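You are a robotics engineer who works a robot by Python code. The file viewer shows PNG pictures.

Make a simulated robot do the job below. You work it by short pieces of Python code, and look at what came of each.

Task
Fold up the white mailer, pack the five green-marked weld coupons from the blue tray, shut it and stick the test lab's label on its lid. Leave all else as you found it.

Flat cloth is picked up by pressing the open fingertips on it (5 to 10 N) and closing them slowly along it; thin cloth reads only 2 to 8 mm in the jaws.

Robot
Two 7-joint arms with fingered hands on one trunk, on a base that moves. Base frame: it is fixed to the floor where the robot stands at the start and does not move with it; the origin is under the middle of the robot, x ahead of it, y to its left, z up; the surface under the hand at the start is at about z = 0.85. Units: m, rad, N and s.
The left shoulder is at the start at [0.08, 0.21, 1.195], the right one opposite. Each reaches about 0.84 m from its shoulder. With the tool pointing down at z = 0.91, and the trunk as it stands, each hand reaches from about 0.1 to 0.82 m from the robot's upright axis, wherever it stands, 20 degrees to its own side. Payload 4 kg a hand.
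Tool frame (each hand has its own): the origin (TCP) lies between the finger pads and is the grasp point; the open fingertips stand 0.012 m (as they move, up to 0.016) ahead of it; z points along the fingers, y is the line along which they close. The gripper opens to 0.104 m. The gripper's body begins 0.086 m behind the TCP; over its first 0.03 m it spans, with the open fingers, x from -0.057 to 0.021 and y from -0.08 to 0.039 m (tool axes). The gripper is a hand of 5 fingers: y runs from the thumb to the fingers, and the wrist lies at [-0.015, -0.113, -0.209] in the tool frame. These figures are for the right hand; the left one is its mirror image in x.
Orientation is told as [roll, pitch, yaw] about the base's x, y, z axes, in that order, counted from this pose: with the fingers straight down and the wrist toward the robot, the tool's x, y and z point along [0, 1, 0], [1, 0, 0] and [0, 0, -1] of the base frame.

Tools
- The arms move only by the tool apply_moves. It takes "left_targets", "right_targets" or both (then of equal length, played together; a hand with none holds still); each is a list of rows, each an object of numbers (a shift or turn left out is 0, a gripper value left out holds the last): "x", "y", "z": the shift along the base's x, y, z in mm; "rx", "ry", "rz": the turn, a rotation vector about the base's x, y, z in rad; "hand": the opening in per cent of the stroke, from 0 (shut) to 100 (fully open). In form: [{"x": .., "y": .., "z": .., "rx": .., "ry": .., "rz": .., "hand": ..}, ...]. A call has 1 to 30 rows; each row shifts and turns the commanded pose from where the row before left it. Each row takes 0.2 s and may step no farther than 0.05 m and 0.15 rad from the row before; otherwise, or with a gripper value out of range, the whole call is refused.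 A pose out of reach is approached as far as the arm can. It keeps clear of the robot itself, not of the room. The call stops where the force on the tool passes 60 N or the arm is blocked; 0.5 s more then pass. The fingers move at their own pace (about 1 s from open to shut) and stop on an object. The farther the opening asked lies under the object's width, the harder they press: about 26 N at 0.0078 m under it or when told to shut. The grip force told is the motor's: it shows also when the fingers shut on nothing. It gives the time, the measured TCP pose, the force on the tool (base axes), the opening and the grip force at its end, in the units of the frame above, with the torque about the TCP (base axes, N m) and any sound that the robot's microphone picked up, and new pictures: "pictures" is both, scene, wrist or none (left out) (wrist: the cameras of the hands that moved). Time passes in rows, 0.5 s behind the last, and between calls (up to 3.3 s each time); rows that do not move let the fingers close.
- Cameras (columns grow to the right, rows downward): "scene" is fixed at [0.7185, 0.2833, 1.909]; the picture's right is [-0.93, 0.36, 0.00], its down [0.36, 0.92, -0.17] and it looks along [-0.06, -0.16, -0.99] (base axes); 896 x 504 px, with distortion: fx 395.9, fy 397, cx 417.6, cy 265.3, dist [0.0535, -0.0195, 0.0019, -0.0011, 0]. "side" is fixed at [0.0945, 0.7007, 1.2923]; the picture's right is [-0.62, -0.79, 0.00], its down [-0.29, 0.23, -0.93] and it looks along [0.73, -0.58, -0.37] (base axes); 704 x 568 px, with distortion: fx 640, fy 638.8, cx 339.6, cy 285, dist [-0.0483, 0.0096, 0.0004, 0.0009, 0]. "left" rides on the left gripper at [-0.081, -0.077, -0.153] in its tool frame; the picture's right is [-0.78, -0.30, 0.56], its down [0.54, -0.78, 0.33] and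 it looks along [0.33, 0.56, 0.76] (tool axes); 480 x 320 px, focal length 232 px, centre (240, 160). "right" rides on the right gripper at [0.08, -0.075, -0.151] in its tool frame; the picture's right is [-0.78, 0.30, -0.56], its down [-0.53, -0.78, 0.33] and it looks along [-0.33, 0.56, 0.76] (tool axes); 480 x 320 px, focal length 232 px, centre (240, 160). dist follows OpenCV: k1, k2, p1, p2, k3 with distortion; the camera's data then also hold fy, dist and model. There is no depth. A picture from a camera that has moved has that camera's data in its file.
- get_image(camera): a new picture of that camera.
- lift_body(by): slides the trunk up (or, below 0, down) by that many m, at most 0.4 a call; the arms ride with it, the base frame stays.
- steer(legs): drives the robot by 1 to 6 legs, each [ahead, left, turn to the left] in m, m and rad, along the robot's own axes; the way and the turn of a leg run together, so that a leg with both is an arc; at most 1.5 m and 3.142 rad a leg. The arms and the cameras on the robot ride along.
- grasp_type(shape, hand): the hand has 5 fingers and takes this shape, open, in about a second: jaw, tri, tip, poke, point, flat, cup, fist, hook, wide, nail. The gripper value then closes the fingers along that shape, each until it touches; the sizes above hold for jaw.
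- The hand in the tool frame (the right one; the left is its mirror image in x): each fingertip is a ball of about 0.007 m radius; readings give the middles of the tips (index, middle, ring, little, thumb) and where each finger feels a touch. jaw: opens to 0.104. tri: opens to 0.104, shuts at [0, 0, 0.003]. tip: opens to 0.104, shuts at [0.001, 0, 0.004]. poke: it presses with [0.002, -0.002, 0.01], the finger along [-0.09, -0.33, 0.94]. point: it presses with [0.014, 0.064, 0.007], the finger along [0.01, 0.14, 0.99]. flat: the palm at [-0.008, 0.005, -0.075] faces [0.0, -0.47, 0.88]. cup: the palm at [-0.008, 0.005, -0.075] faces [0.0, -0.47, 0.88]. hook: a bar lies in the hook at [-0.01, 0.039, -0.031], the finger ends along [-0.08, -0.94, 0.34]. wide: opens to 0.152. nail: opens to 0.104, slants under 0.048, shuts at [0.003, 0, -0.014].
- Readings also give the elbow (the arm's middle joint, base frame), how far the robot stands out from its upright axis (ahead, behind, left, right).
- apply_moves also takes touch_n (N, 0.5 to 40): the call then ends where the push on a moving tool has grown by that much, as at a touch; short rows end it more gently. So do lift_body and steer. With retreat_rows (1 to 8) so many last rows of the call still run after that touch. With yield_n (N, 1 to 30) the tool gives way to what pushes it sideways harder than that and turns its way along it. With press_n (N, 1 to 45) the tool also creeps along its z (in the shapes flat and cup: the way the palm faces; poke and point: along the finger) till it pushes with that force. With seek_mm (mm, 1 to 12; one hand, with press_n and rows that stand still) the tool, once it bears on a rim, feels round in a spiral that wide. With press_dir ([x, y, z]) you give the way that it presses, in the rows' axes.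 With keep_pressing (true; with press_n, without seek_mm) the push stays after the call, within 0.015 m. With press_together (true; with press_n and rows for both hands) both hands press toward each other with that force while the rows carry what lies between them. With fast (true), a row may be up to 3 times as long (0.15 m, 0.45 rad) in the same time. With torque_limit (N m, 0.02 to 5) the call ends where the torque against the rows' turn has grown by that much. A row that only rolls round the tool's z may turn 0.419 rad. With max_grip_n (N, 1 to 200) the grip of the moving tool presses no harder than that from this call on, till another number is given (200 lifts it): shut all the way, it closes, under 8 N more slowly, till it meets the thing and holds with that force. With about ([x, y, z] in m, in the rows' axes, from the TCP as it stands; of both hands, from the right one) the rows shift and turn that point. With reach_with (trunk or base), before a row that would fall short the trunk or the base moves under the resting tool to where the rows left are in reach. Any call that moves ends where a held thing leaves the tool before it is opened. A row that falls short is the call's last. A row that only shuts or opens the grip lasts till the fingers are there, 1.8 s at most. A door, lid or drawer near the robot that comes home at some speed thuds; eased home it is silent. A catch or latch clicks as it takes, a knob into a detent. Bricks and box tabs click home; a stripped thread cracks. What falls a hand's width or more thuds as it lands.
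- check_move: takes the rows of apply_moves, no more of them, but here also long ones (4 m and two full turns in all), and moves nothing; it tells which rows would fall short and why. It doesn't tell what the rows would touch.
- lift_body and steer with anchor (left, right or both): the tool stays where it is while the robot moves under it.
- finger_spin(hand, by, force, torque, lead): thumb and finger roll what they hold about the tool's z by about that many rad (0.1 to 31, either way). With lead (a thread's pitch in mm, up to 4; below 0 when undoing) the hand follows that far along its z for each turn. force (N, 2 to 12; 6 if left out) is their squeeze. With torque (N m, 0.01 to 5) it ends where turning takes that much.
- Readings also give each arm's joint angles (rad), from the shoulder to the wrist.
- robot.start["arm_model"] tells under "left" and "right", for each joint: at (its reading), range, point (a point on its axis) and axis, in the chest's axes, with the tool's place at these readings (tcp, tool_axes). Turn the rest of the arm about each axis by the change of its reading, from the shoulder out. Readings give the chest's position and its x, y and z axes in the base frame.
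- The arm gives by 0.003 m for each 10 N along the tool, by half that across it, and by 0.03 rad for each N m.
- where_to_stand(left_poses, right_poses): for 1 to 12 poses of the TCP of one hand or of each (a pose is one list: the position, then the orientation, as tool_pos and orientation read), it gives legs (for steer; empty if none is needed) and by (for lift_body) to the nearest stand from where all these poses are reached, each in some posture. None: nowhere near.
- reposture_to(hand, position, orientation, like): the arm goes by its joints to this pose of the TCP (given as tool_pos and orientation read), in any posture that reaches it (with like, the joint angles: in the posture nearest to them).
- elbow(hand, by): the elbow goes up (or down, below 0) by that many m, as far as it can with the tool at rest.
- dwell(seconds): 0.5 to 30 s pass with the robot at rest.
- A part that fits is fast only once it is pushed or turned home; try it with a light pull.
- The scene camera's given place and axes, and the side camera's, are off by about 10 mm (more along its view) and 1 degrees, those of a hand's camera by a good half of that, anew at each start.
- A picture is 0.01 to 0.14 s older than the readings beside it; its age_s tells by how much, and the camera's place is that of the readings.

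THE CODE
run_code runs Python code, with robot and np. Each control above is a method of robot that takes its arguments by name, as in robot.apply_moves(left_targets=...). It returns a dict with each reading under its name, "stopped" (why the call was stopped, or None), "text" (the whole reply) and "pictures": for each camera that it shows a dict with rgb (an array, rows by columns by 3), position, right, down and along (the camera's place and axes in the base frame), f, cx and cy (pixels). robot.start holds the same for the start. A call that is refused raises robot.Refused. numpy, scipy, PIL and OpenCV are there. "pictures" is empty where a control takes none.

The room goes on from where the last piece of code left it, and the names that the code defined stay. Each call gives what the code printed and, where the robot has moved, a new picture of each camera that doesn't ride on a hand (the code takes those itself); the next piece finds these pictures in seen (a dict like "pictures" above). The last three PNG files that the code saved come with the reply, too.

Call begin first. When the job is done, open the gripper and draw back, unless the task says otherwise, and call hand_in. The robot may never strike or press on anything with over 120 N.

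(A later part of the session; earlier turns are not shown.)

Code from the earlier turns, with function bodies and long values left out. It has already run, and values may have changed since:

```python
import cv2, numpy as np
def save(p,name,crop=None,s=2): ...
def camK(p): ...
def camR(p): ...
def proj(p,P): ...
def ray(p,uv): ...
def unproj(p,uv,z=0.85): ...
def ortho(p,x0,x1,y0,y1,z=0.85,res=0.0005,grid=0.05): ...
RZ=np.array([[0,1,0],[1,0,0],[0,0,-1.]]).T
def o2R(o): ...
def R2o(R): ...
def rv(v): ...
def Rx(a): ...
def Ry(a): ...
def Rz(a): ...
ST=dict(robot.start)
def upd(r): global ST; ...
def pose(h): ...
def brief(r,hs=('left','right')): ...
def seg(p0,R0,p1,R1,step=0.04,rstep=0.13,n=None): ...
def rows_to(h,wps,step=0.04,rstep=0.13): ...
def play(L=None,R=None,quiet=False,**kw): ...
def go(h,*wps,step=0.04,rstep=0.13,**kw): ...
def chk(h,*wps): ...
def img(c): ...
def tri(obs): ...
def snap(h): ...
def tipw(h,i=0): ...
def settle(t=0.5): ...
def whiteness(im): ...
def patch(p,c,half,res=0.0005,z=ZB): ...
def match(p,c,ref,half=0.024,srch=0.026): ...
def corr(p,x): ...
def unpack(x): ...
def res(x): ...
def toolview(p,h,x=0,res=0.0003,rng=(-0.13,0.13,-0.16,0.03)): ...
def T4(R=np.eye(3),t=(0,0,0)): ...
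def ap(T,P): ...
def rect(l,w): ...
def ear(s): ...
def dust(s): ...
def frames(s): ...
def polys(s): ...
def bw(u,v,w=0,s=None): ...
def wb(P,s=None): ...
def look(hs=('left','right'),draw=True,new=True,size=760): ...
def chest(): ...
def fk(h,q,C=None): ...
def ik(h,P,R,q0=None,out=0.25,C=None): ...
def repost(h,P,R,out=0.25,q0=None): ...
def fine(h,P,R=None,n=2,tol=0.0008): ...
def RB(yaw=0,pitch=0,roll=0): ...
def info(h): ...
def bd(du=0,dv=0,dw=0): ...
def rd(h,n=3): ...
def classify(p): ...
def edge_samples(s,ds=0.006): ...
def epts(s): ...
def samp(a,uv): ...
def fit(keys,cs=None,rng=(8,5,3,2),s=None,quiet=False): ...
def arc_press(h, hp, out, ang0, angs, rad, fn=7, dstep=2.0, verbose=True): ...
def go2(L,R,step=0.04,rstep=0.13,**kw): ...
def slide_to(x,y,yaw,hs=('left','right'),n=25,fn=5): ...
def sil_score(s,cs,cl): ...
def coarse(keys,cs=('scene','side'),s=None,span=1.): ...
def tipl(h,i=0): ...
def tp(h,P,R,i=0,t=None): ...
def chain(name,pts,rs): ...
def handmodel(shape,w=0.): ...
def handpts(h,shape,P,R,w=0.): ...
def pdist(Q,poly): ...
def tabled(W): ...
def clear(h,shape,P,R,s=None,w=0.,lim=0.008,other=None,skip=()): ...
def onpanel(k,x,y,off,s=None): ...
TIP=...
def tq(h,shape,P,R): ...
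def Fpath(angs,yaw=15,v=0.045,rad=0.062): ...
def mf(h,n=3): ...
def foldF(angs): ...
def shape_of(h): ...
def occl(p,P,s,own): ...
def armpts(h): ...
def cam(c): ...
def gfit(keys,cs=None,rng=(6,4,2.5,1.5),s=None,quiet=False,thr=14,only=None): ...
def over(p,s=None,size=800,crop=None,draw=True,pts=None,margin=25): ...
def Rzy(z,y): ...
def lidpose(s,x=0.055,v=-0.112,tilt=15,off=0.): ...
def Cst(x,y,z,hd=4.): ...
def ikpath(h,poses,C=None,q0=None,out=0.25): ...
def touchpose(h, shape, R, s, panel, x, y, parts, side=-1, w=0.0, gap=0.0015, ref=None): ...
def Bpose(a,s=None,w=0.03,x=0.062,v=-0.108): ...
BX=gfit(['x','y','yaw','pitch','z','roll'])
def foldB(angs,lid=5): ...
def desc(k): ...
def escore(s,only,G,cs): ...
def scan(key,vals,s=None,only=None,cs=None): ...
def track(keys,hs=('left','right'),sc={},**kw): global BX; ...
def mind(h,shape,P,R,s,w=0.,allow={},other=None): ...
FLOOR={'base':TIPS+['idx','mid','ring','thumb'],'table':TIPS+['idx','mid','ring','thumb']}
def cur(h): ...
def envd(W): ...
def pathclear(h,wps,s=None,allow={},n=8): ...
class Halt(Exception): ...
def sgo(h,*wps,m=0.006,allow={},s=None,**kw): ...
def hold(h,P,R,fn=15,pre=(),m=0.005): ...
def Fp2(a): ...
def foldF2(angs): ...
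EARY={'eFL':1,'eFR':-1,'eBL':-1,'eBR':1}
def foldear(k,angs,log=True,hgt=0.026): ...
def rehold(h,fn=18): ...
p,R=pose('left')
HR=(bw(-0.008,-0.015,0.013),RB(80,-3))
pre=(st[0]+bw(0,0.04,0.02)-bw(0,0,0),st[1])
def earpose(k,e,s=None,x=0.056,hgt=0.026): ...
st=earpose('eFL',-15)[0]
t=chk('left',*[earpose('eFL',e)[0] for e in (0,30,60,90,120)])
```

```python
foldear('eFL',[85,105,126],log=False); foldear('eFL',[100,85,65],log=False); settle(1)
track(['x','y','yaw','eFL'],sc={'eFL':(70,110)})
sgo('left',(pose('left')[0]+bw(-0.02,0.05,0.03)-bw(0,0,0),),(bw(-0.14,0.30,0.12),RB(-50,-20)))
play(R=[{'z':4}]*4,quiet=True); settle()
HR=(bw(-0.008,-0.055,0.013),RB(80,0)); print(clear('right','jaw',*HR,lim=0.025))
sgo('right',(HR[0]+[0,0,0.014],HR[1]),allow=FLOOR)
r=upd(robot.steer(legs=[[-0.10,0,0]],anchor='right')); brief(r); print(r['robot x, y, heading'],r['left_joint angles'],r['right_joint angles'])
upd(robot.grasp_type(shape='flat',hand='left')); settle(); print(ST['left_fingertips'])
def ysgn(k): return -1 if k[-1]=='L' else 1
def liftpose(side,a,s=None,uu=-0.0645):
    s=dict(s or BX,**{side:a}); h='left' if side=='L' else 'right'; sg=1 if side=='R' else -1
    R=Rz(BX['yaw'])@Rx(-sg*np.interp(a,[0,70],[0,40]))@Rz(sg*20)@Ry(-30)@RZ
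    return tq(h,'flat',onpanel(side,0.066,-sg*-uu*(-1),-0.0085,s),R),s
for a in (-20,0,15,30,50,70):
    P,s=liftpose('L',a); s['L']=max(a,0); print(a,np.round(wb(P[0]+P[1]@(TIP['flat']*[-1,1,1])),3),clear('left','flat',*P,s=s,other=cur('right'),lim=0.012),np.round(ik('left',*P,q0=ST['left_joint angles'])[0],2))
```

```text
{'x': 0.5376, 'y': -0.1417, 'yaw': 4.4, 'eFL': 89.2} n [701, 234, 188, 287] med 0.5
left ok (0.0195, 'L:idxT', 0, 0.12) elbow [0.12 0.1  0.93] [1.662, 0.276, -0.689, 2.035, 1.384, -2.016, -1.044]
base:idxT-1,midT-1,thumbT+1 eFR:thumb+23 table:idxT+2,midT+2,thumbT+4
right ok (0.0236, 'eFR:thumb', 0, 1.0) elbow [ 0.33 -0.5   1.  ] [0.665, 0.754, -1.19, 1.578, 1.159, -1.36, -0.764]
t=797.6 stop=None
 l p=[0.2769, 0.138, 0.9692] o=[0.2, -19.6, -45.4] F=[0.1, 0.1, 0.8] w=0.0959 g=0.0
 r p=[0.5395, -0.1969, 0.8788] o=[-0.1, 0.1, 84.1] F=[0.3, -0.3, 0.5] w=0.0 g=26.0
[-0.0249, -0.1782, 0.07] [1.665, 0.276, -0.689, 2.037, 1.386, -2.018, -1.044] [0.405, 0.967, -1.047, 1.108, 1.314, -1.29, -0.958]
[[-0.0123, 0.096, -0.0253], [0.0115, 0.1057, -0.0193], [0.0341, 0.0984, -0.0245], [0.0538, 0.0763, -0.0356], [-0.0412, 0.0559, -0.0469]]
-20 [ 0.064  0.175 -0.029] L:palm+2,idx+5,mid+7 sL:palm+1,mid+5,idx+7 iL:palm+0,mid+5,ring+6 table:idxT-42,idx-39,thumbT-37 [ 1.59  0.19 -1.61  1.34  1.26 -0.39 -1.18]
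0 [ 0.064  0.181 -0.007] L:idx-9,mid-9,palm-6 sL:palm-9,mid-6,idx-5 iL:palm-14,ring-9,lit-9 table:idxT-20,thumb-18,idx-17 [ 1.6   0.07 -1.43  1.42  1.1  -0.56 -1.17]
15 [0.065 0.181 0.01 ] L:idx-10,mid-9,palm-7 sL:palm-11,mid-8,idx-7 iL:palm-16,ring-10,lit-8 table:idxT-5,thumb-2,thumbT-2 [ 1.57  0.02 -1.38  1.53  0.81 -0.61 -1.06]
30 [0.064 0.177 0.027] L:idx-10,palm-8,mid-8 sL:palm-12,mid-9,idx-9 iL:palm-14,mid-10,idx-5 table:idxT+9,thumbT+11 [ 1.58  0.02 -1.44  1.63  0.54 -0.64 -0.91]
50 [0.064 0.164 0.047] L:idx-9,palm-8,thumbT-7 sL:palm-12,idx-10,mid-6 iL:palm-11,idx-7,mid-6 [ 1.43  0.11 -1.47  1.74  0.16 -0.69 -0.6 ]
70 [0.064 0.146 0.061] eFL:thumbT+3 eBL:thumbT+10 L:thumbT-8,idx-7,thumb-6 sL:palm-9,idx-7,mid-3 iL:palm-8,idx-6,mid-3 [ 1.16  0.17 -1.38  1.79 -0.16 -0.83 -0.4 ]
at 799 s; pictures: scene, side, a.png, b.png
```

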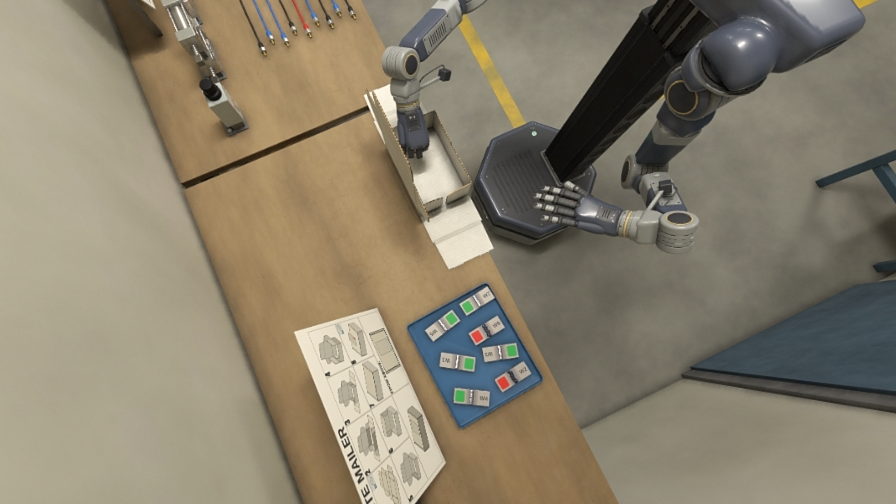

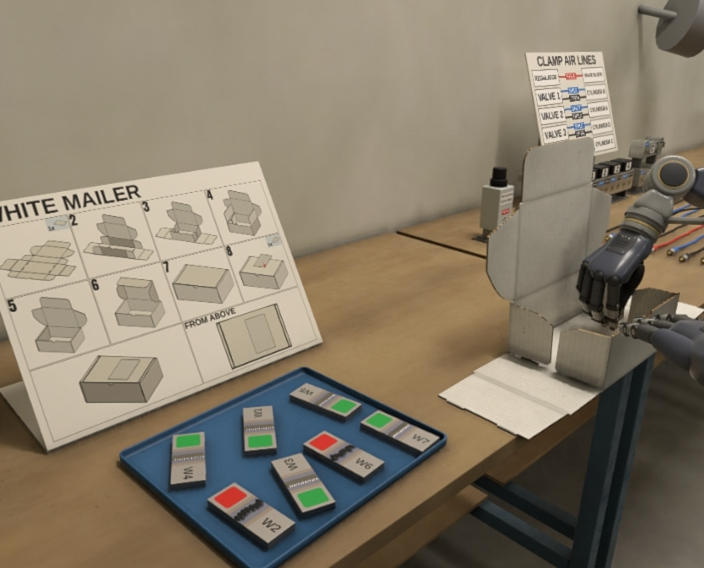

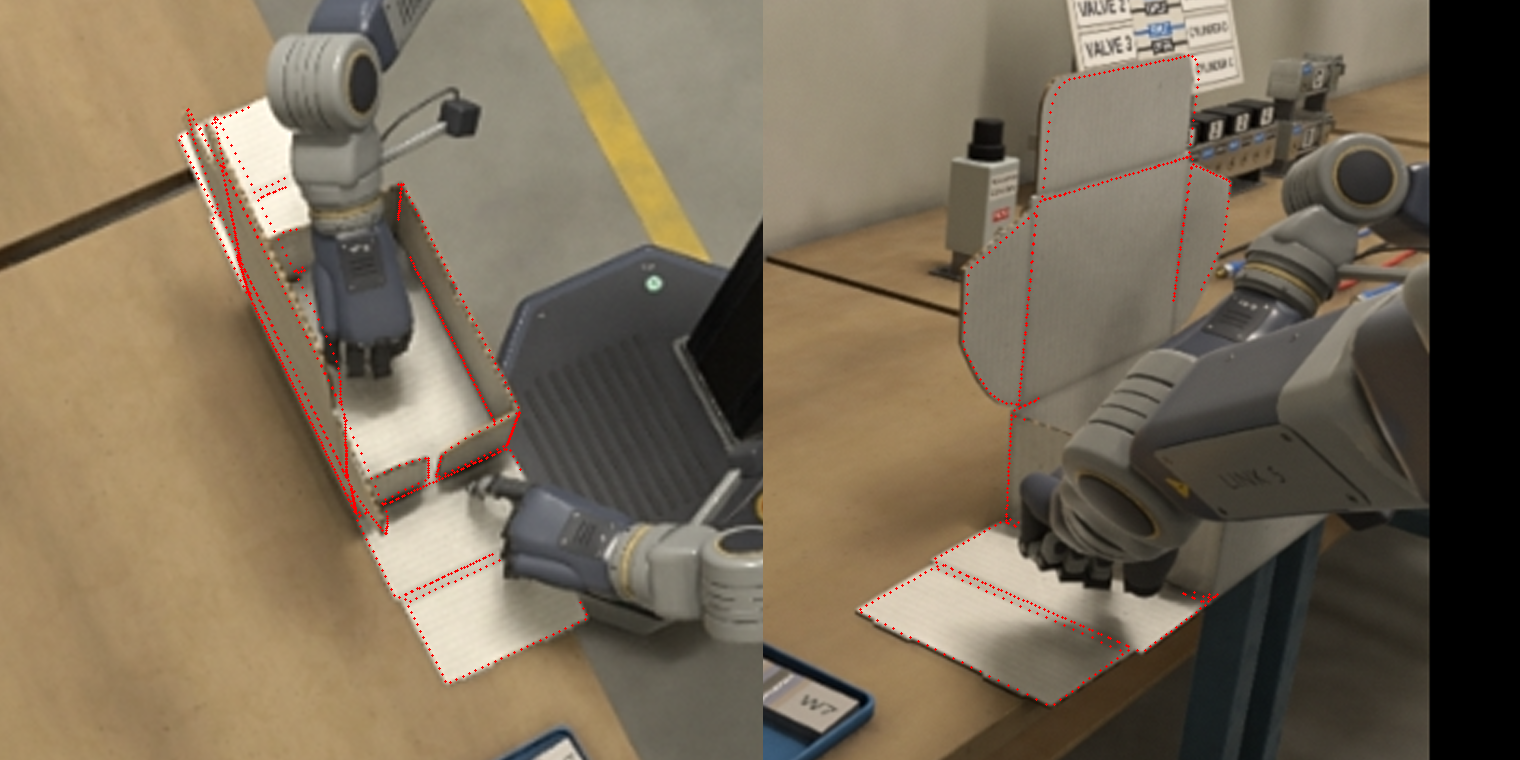

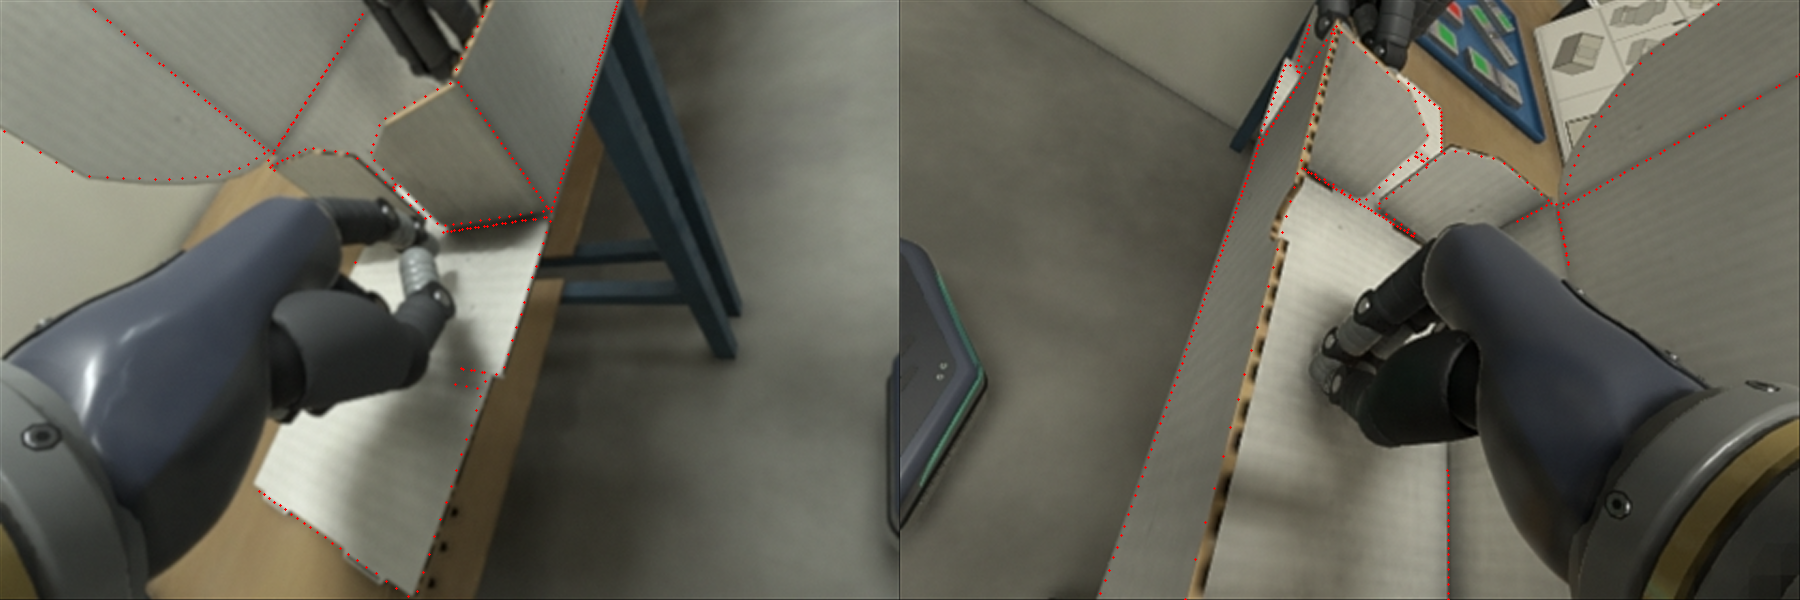

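```python
import inspect
print(TIP)
look()
```

```text
{'flat': array([-0.0107,  0.106 , -0.019 ]), 'point': array([0.014, 0.063, 0.   ]), 'poke': array([0.002, 0.001, 0.003]), 'jaw': array([0.   , 0.   , 0.004])}
at 799 s; pictures: a.png, b.png
```

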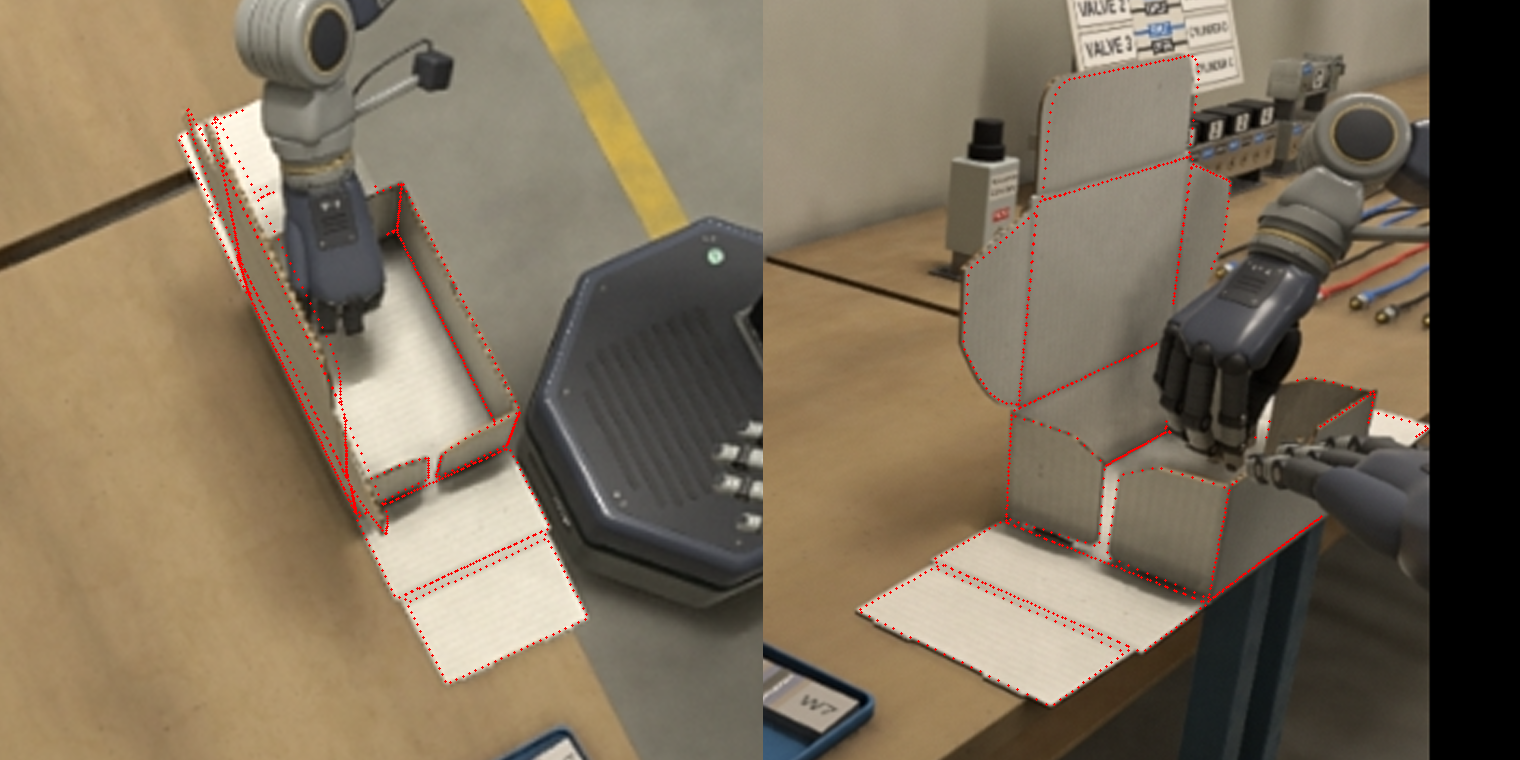

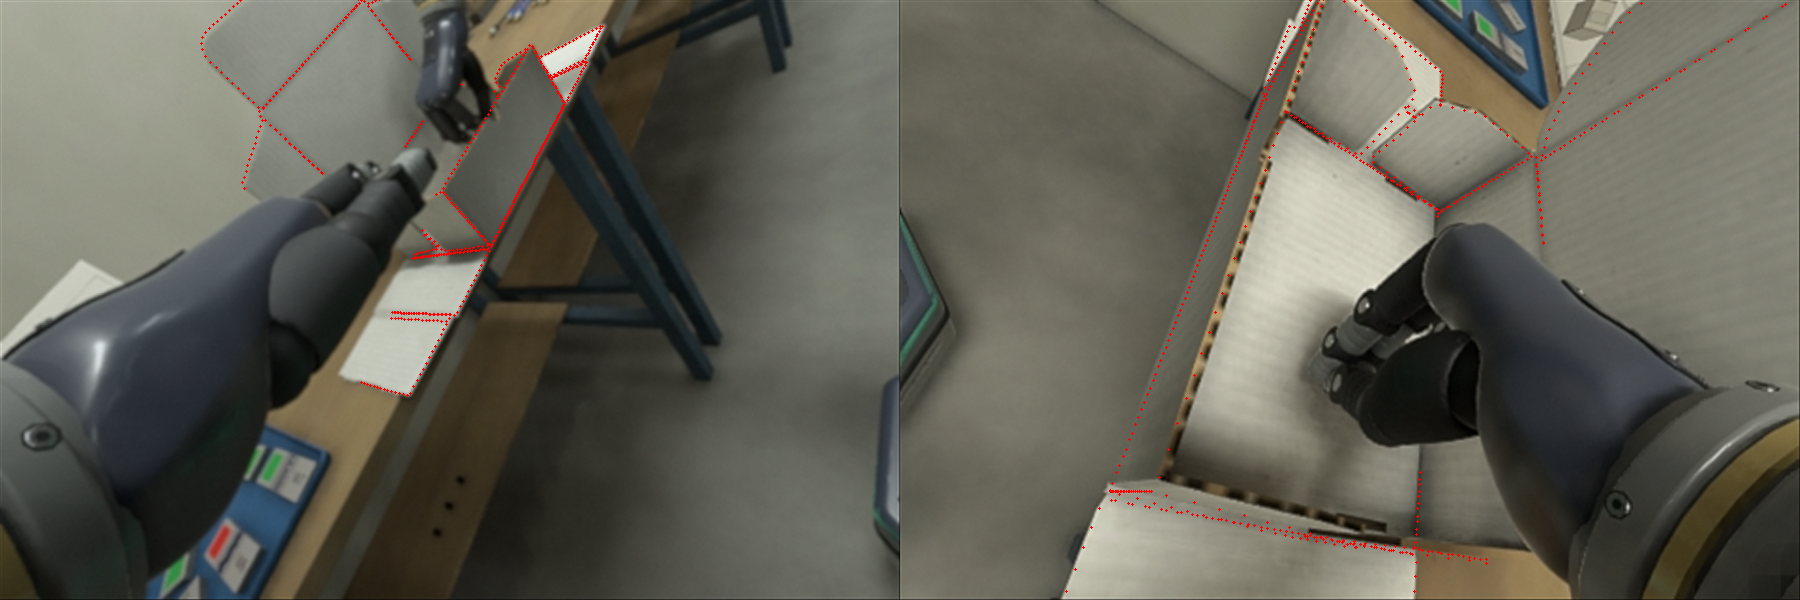

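```python
def liftpose(side,a,s=None,uu=0.0645,r=0.066,off=-0.0095,yaw=20,pitch=-30):
    s=dict(s or BX,**{side:a}); h='left' if side=='L' else 'right'; sg=1 if side=='R' else -1
    R=Rz(BX['yaw'])@Rx(-sg*np.interp(a,[0,70],[0,40]))@Rz(sg*yaw)@Ry(pitch)@RZ
    return tq(h,'flat',onpanel(side,r,-sg*uu,off,s),R),s
wps=[]
for a in (0,15,30,45,60,70,80):
    (P,R),s=liftpose('L',a); print(a,np.round(P,3),np.round(wb(P+R@(TIP['flat']*[-1,1,1])),3),clear('left','flat',P,R,s,other=cur('right')))
    wps.append((P,R))
P0,R0=wps[0]
pre=(P0+Rz(BX['yaw'])@np.array([-0.04,0.01,-0.008]),R0)
print(chk('left',pre,*wps))
print(ST['left_elbow'],ST['left_joint angles'],ST['right_elbow'],ST['right_joint angles'])
for P,R in wps:
    q,e,el=ik('left',P,R); print(np.round(q,2),round(e,2),np.round(el,2))
```

```text
0 [0.377 0.046 0.773] [-0.064  0.182 -0.008] L:midT-2,mid-1,ringT+5 sL:ringT+2,midT+7,ring+7 iL:ringT+1,ring+6
15 [0.376 0.056 0.793] [-0.065  0.182  0.009] L:midT-2,mid-0,ringT+7 sL:ringT+4,midT+7 iL:ringT+4,ring+8
30 [0.376 0.062 0.815] [-0.065  0.177  0.026] L:midT-1,mid+0,idxT+6 sL:ringT+7,midT+7 iL:ringT+6
45 [0.376 0.062 0.837] [-0.064  0.169  0.041] L:midT-1,mid+1,idxT+4 sL:midT+7
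60 [0.376 0.057 0.857] [-0.065  0.157  0.054] L:midT-0,mid+1,idxT+3 sL:midT+7
70 [0.377 0.052 0.869] [-0.065  0.147  0.06 ] L:midT+0,mid+2,idxT+2 sL:midT+7
80 [0.378 0.041 0.873] [-0.064  0.136  0.065] L:idxT+0,midT+1,mid+3 sL:midT+8
every row is in reach
left fingertips at the last pose, as now bent (base frame): [[0.444, -0.025, 0.904], [0.461, -0.01, 0.915], [0.459, 0.008, 0.931], [0.441, 0.029, 0.949], [0.392, -0.038, 0.896]]
[0.0191, 0.1003, 0.9283] [1.665, 0.276, -0.689, 2.037, 1.386, -2.019, -1.044] [0.2933, -0.4813, 1.0409] [0.407, 0.965, -1.047, 1.112, 1.314, -1.29, -0.956]
[ 0.75 -0.41 -0.18  1.72  1.18 -0.86 -1.56] 0.01 [-0.05 -0.06  0.95]
[ 0.66 -0.43 -0.16  1.84  1.02 -0.79 -1.49] 0.03 [-0.07 -0.06  0.96]
[ 0.18 -0.45  0.07  1.95  0.77 -0.59 -1.18] 0.04 [-0.1   0.    0.96]
[ 0.26 -0.46 -0.07  2.05  0.46 -0.61 -1.06] 0.04 [-0.1  -0.01  0.96]
[ 0.26 -0.47 -0.19  2.12  0.11 -0.62 -0.88] 0.03 [-0.1  -0.01  0.96]
[ 0.36 -0.48 -0.35  2.15 -0.1  -0.65 -0.85] 0.02 [-0.1  -0.02  0.96]
[ 0.35 -0.48 -0.39  2.15 -0.18 -0.66 -0.77] 0.03 [-0.1  -0.02  0.96]
at 799 s; pictures: scene, side
```

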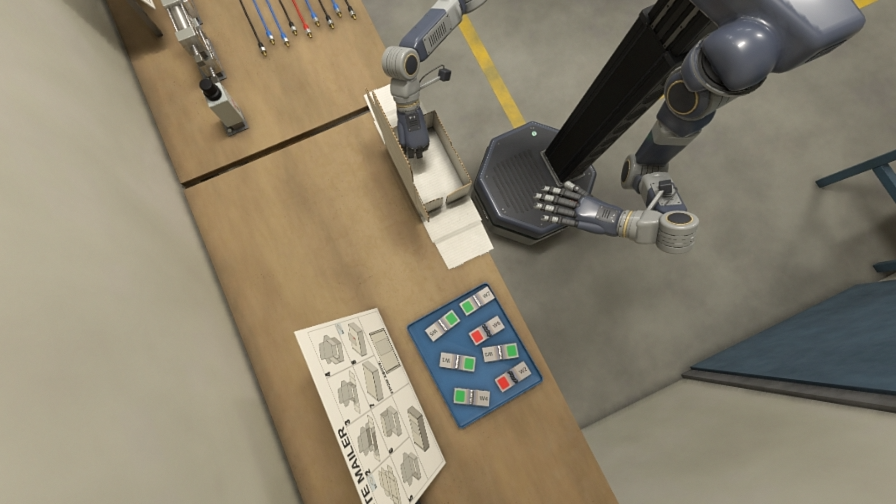

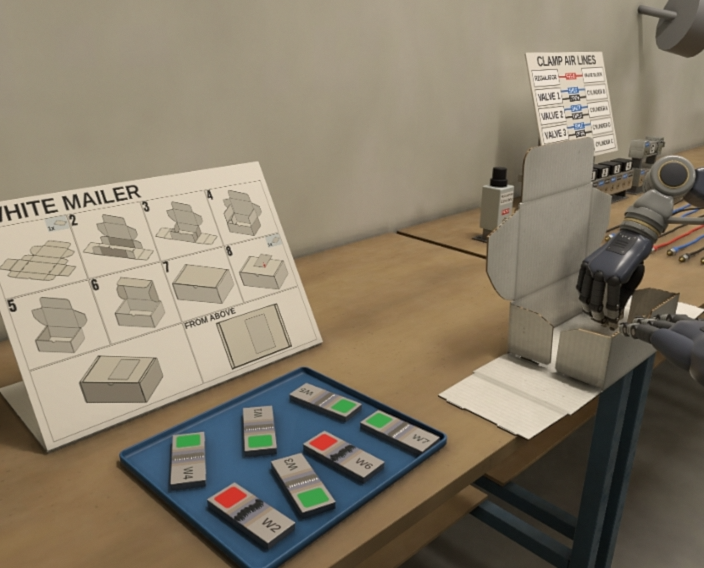

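```python
rehold('right',20)
(P0,R0),s=liftpose('L',0)
Pp=P0+Rz(BX['yaw'])@np.array([-0.05,0.015,-0.005])
print(pathclear('left',[(Pp,R0)]))
sgo('left',(Pp,R0))
fine('left',Pp,R0)
sgo('left',(P0+[0,0,-0.007],R0),m=0.002,step=0.015)
fine('left',P0+[0,0,-0.007],R0)
info('left'); print(mf('left'))
look()
```

```text
right tcp(box) [-0.0037 -0.0546  0.0139] tips [[-0.0099, -0.0526, 0.0109], [0.006, -0.0539, 0.0102], [-0.0031, -0.0542, 0.0135]] F [-2.8, -0.6, 19.2]
(0.0331, 'L:midT', 0, 1.0)
left ok (0.0331, 'L:midT', 0, 1.0) elbow [ 0.04 -0.14  0.98] [1.503, -0.565, -0.344, 1.752, 1.023, -1.361, -1.866]
left ok (0.0034, 'L:mid', 0, 1.0) elbow [ 0.04 -0.13  0.97] [1.531, -0.548, -0.539, 1.693, 0.972, -1.192, -1.799]
left tcp(box) [-0.1471  0.1985 -0.0843] tips [[-0.0849, 0.163, -0.0145], [-0.0661, 0.1816, -0.0148], [-0.1375, 0.1512, -0.0158]] F [0.0, 0.3, 0.6]
(array([ 0.22926361, -0.14811548, -0.43      ]), None)
at 812 s; pictures: scene, side, a.png, b.png
```

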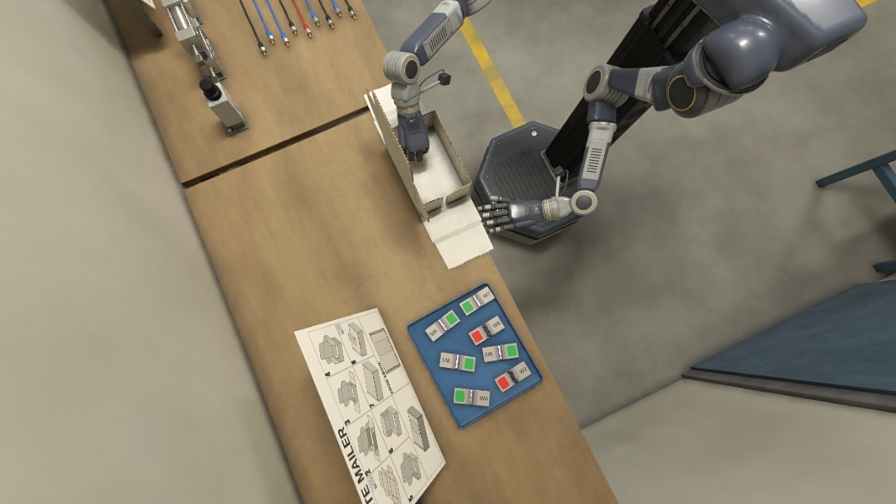

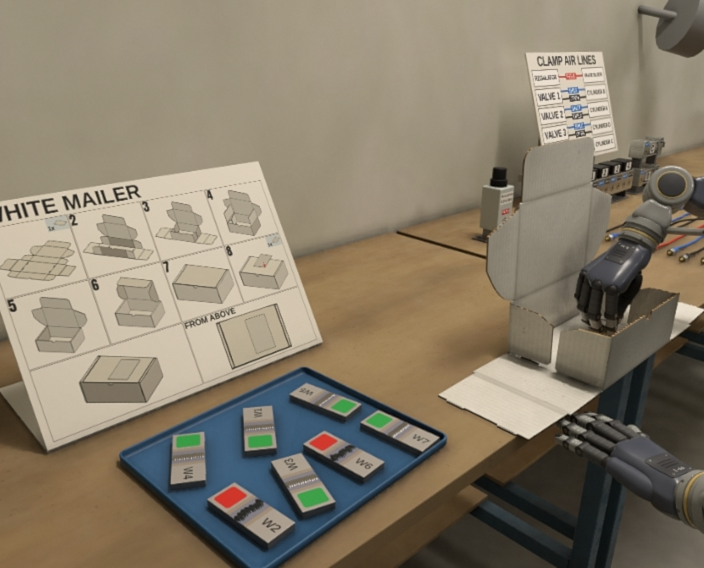

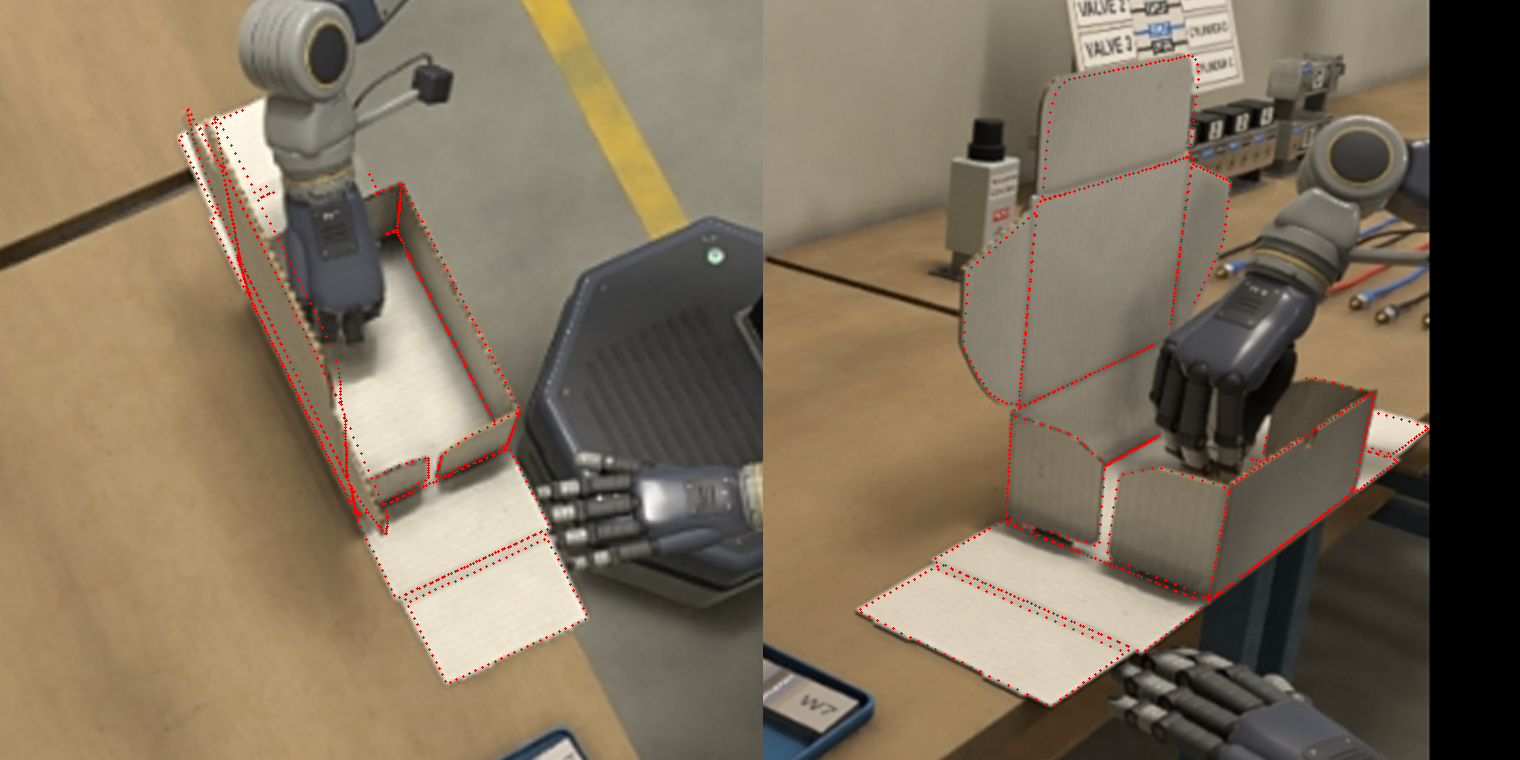

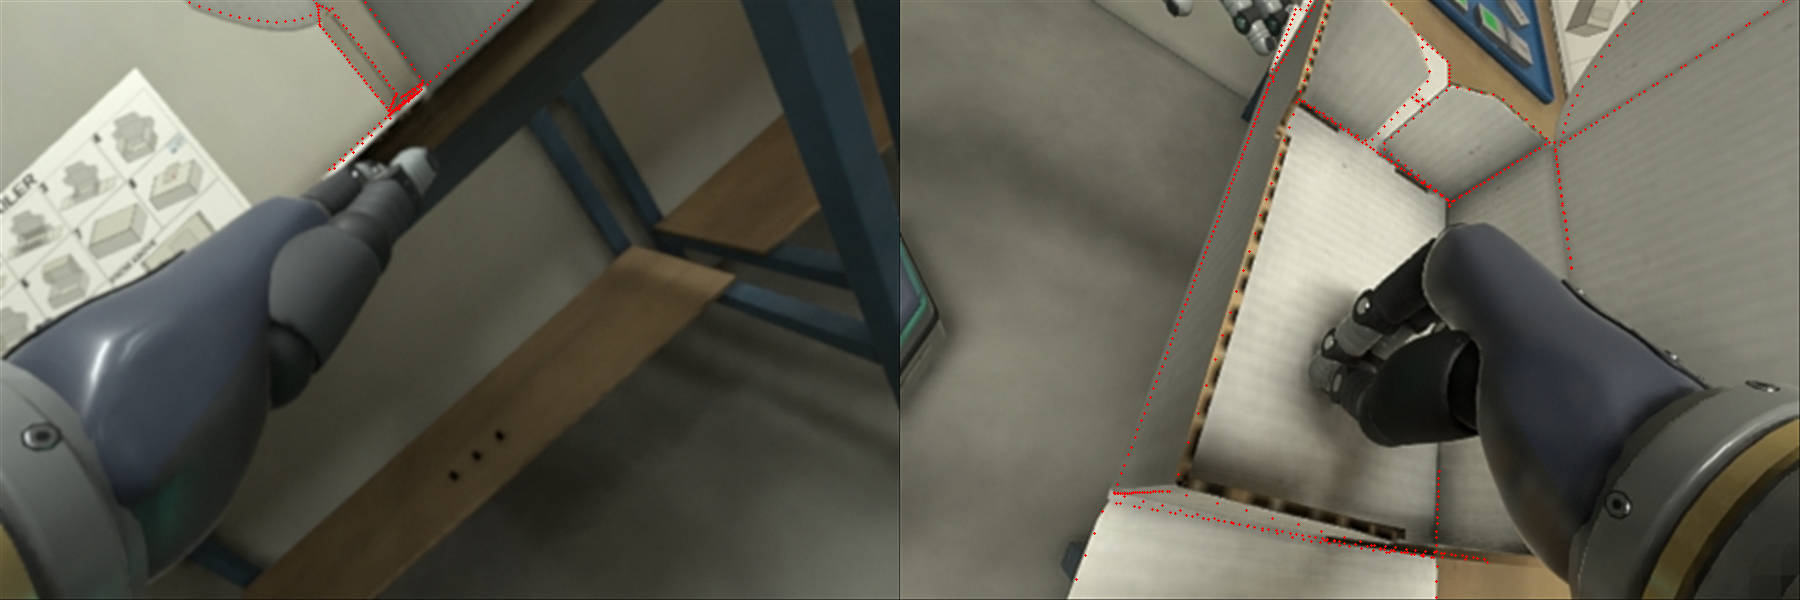

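```python
p,R=pose('right'); go('right',(p+[0,0,0.012],None),quiet=True)
hold('right',bw(-0.012,0.02,0.013),RB(80,0),fn=22)
def liftto(side,angs,**kw):
    h='left' if side=='L' else 'right'
    for a in angs:
        (P,R),s=liftpose(side,a,**kw); r=go(h,(P,R),step=0.006,rstep=0.04,quiet=True)
        F,t=mf(h); print(a,np.round(F,1),t,np.round(wb(tipw(h,1)),4))
        if r['stopped'] or np.linalg.norm(F)>12: break
liftto('L',[0,8,16,30,45])
track(['x','y','yaw','L','sL','iL'],sc={'L':(20,55)},L=42)
print({k:round(v,3) for k,v in BX.items()})
```

```text
right ok (0.0266, 'lid:palm', 0, 0.12) elbow [ 0.31 -0.44  1.04] [0.234, 0.967, -1.035, 1.093, 1.246, -1.225, -0.822]
right tcp(box) [-0.0092  0.0219  0.0129] tips [[-0.0152, 0.0248, 0.0092], [0.0013, 0.0221, 0.0104], [-0.0086, 0.0223, 0.0125]] F [-2.3, 0.1, 22.4]
0 [-0.4  0.3 -0.6] [None, [0.0126, 0.1016, -0.0346], None, None, None] [-0.0651  0.1813 -0.0043]
8 [-1.4  0.1 -1.3] [None, [0.0118, 0.1022, -0.0332], None, None, None] [-0.0656  0.1824  0.0005]
16 [-1.  -0.2 -1.9] [None, [0.0116, 0.0994, -0.0359], None, None, None] [-0.0623  0.1837  0.0132]
30 [-0.7  1.3 -1.7] [None, [0.0101, 0.103, -0.035], None, None, None] [-0.0645  0.1786  0.0256]
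45 [-1.2  1.2 -1.8] [[-0.0099, 0.1041, -0.0235], [0.0109, 0.1034, -0.0353], None, None, None] [-0.0664  0.1651  0.0415]
{'x': 0.5382, 'y': -0.1407, 'yaw': 4.2, 'L': 47.1, 'sL': 21.9, 'iL': -18.6} n [717, 356, 167, 220] med 0.49
{'x': 0.538, 'y': -0.141, 'yaw': 4.162, 'z': 0.852, 'roll': 0.0, 'pitch': 0.0, 'F': 89.428, 'B': 86.324, 'eFL': 89.196, 'eFR': 86.684, 'eBL': 90.389, 'eBR': 87.578, 'L': 47.068, 'R': 0.0, 'sL': 21.895, 'sR': 0.0, 'iL': -18.643, 'iR': 0.0, 'lid': 2.823, 'dL': 0.0, 'dR': 0.0, 'T': -0.188}
at 831 s; pictures: scene, side, a.png, b.png
```

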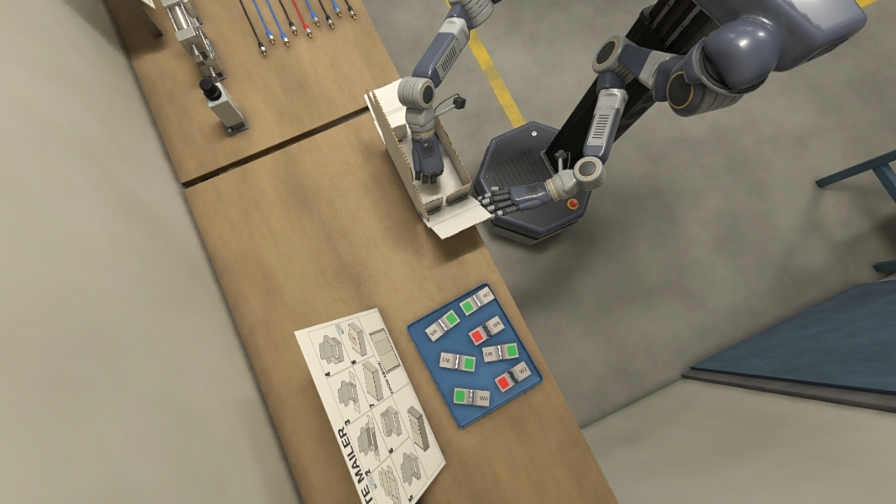

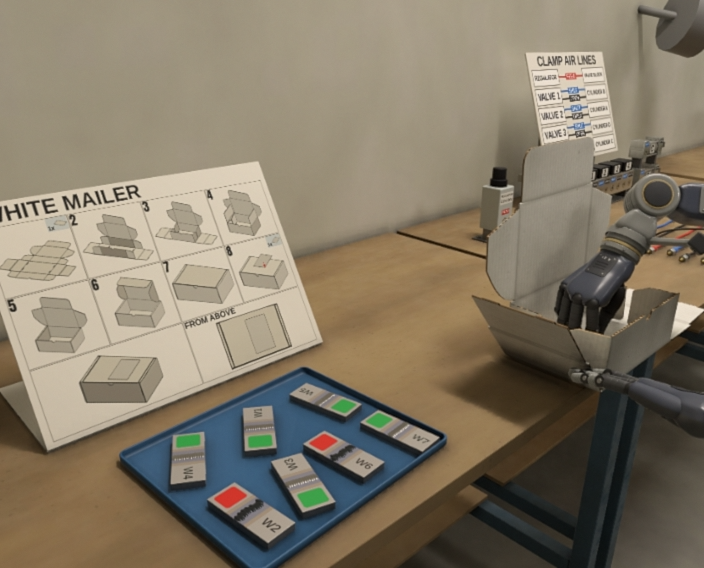

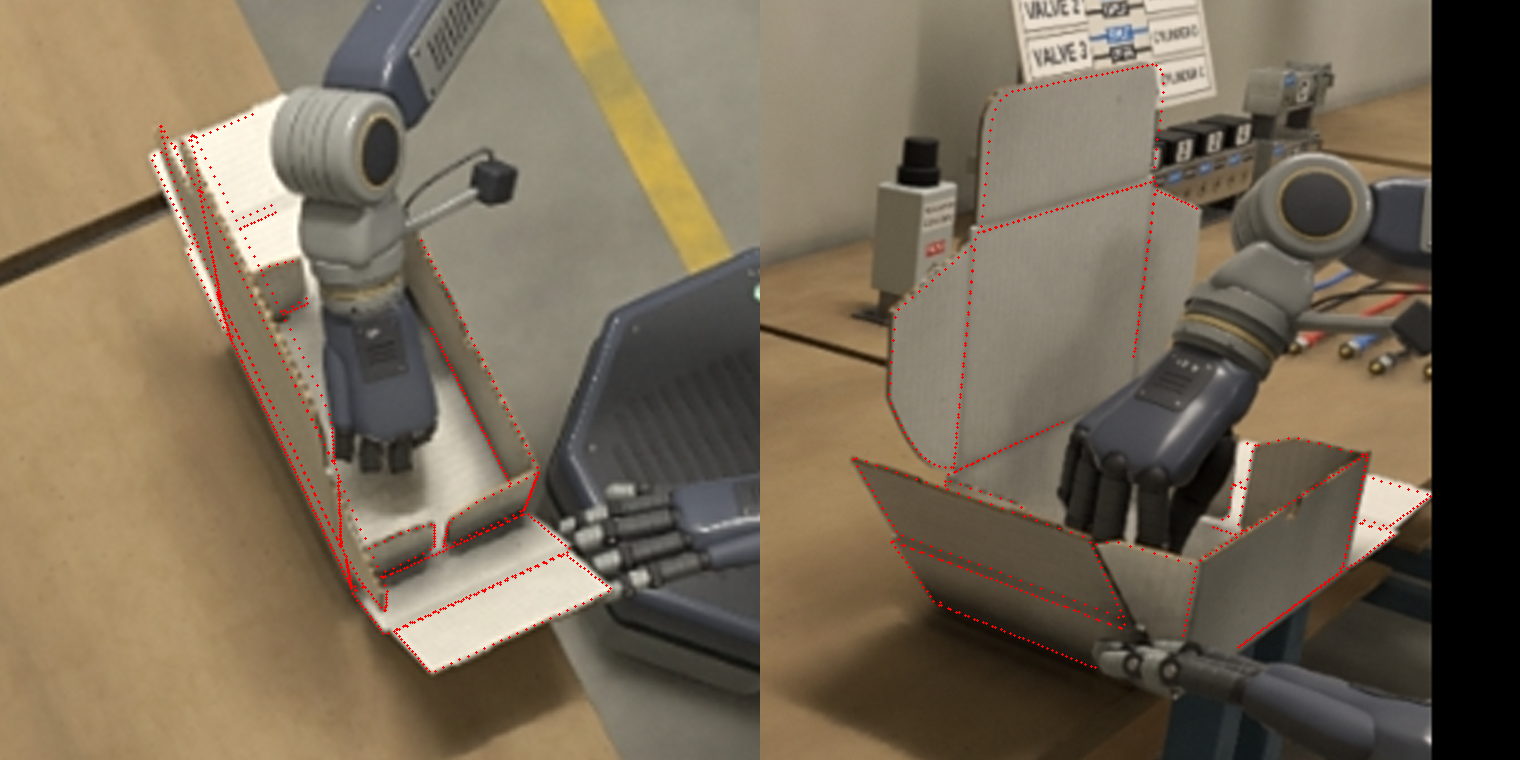

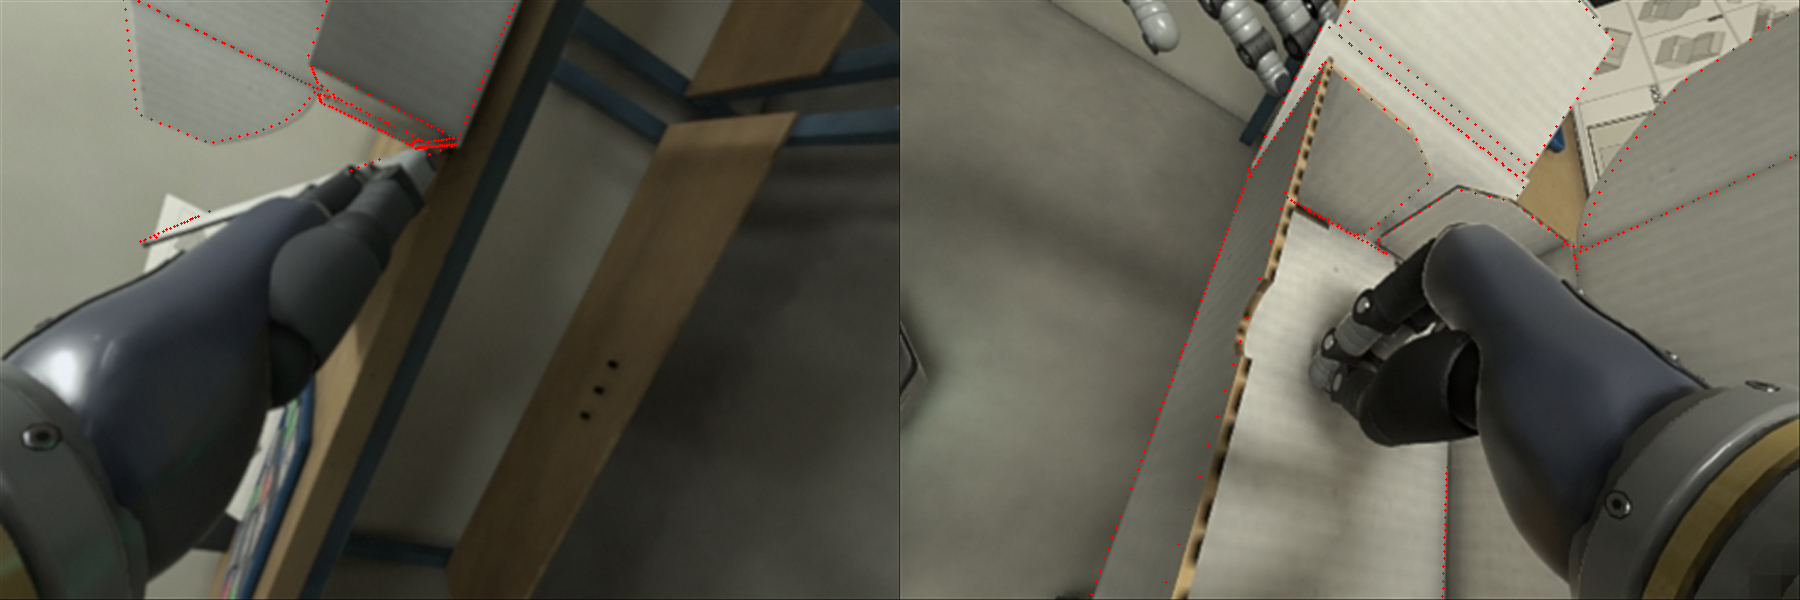

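```python
BX.update(sL=0,iL=0,L=48)
for a in (60,75,85,90):
    (P,R),s=liftpose('L',a); print(a,clear('left','flat',P,R,s,other=cur('right'),lim=0.012))
liftto('L',[55,65,75,82,87])
track(['x','y','yaw','L','F','B','lid'],sc={'L':(70,95)},L=85)
```

```text
60 L:midT-0,mid+1,idxT+3 sL:midT+7,mid+9,ringT+12 iL:ringT+11
75 L:idxT+1,midT+1,mid+2 sL:midT+7,mid+9
85 F:idxT+4,midT+11,mid+11 eFL:idxT+4,midT+10,mid+11 L:idxT-0,midT+2,mid+3 sL:midT+8,mid+10
90 F:idxT+1,midT+5,mid+6 eFL:idxT+1,midT+4,mid+6 L:idxT-1,midT+1,mid+4 sL:midT+8,mid+10
55 [-1.7  1.3 -1.7] [[-0.0122, 0.1056, -0.0262], None, None, None, None] [-0.0675  0.161   0.0504]
65 [-6.4  1.7 -1.5] [[-0.013, 0.1041, -0.0244], None, None, None, None] [-0.0659  0.1482  0.0584]
75 [-4.6  1.6 -0.9] [[-0.0144, 0.1035, -0.0255], None, None, None, None] [-0.0648  0.1424  0.0641]
82 [-5.4  3.8  2. ] [[-0.0133, 0.1048, -0.025], None, None, None, None] [-0.0659  0.1347  0.0686]
87 [-4.4  4.1  1.5] [[-0.0088, 0.1017, -0.0225], None, None, None, None] [-0.0657  0.1302  0.0675]
{'x': 0.5382, 'y': -0.1416, 'yaw': 3.9, 'L': 74.6, 'F': 90.0, 'B': 83.1, 'lid': 5.8} n [707, 311, 115, 182] med 0.45
at 841 s; pictures: scene, side, a.png, b.png
```

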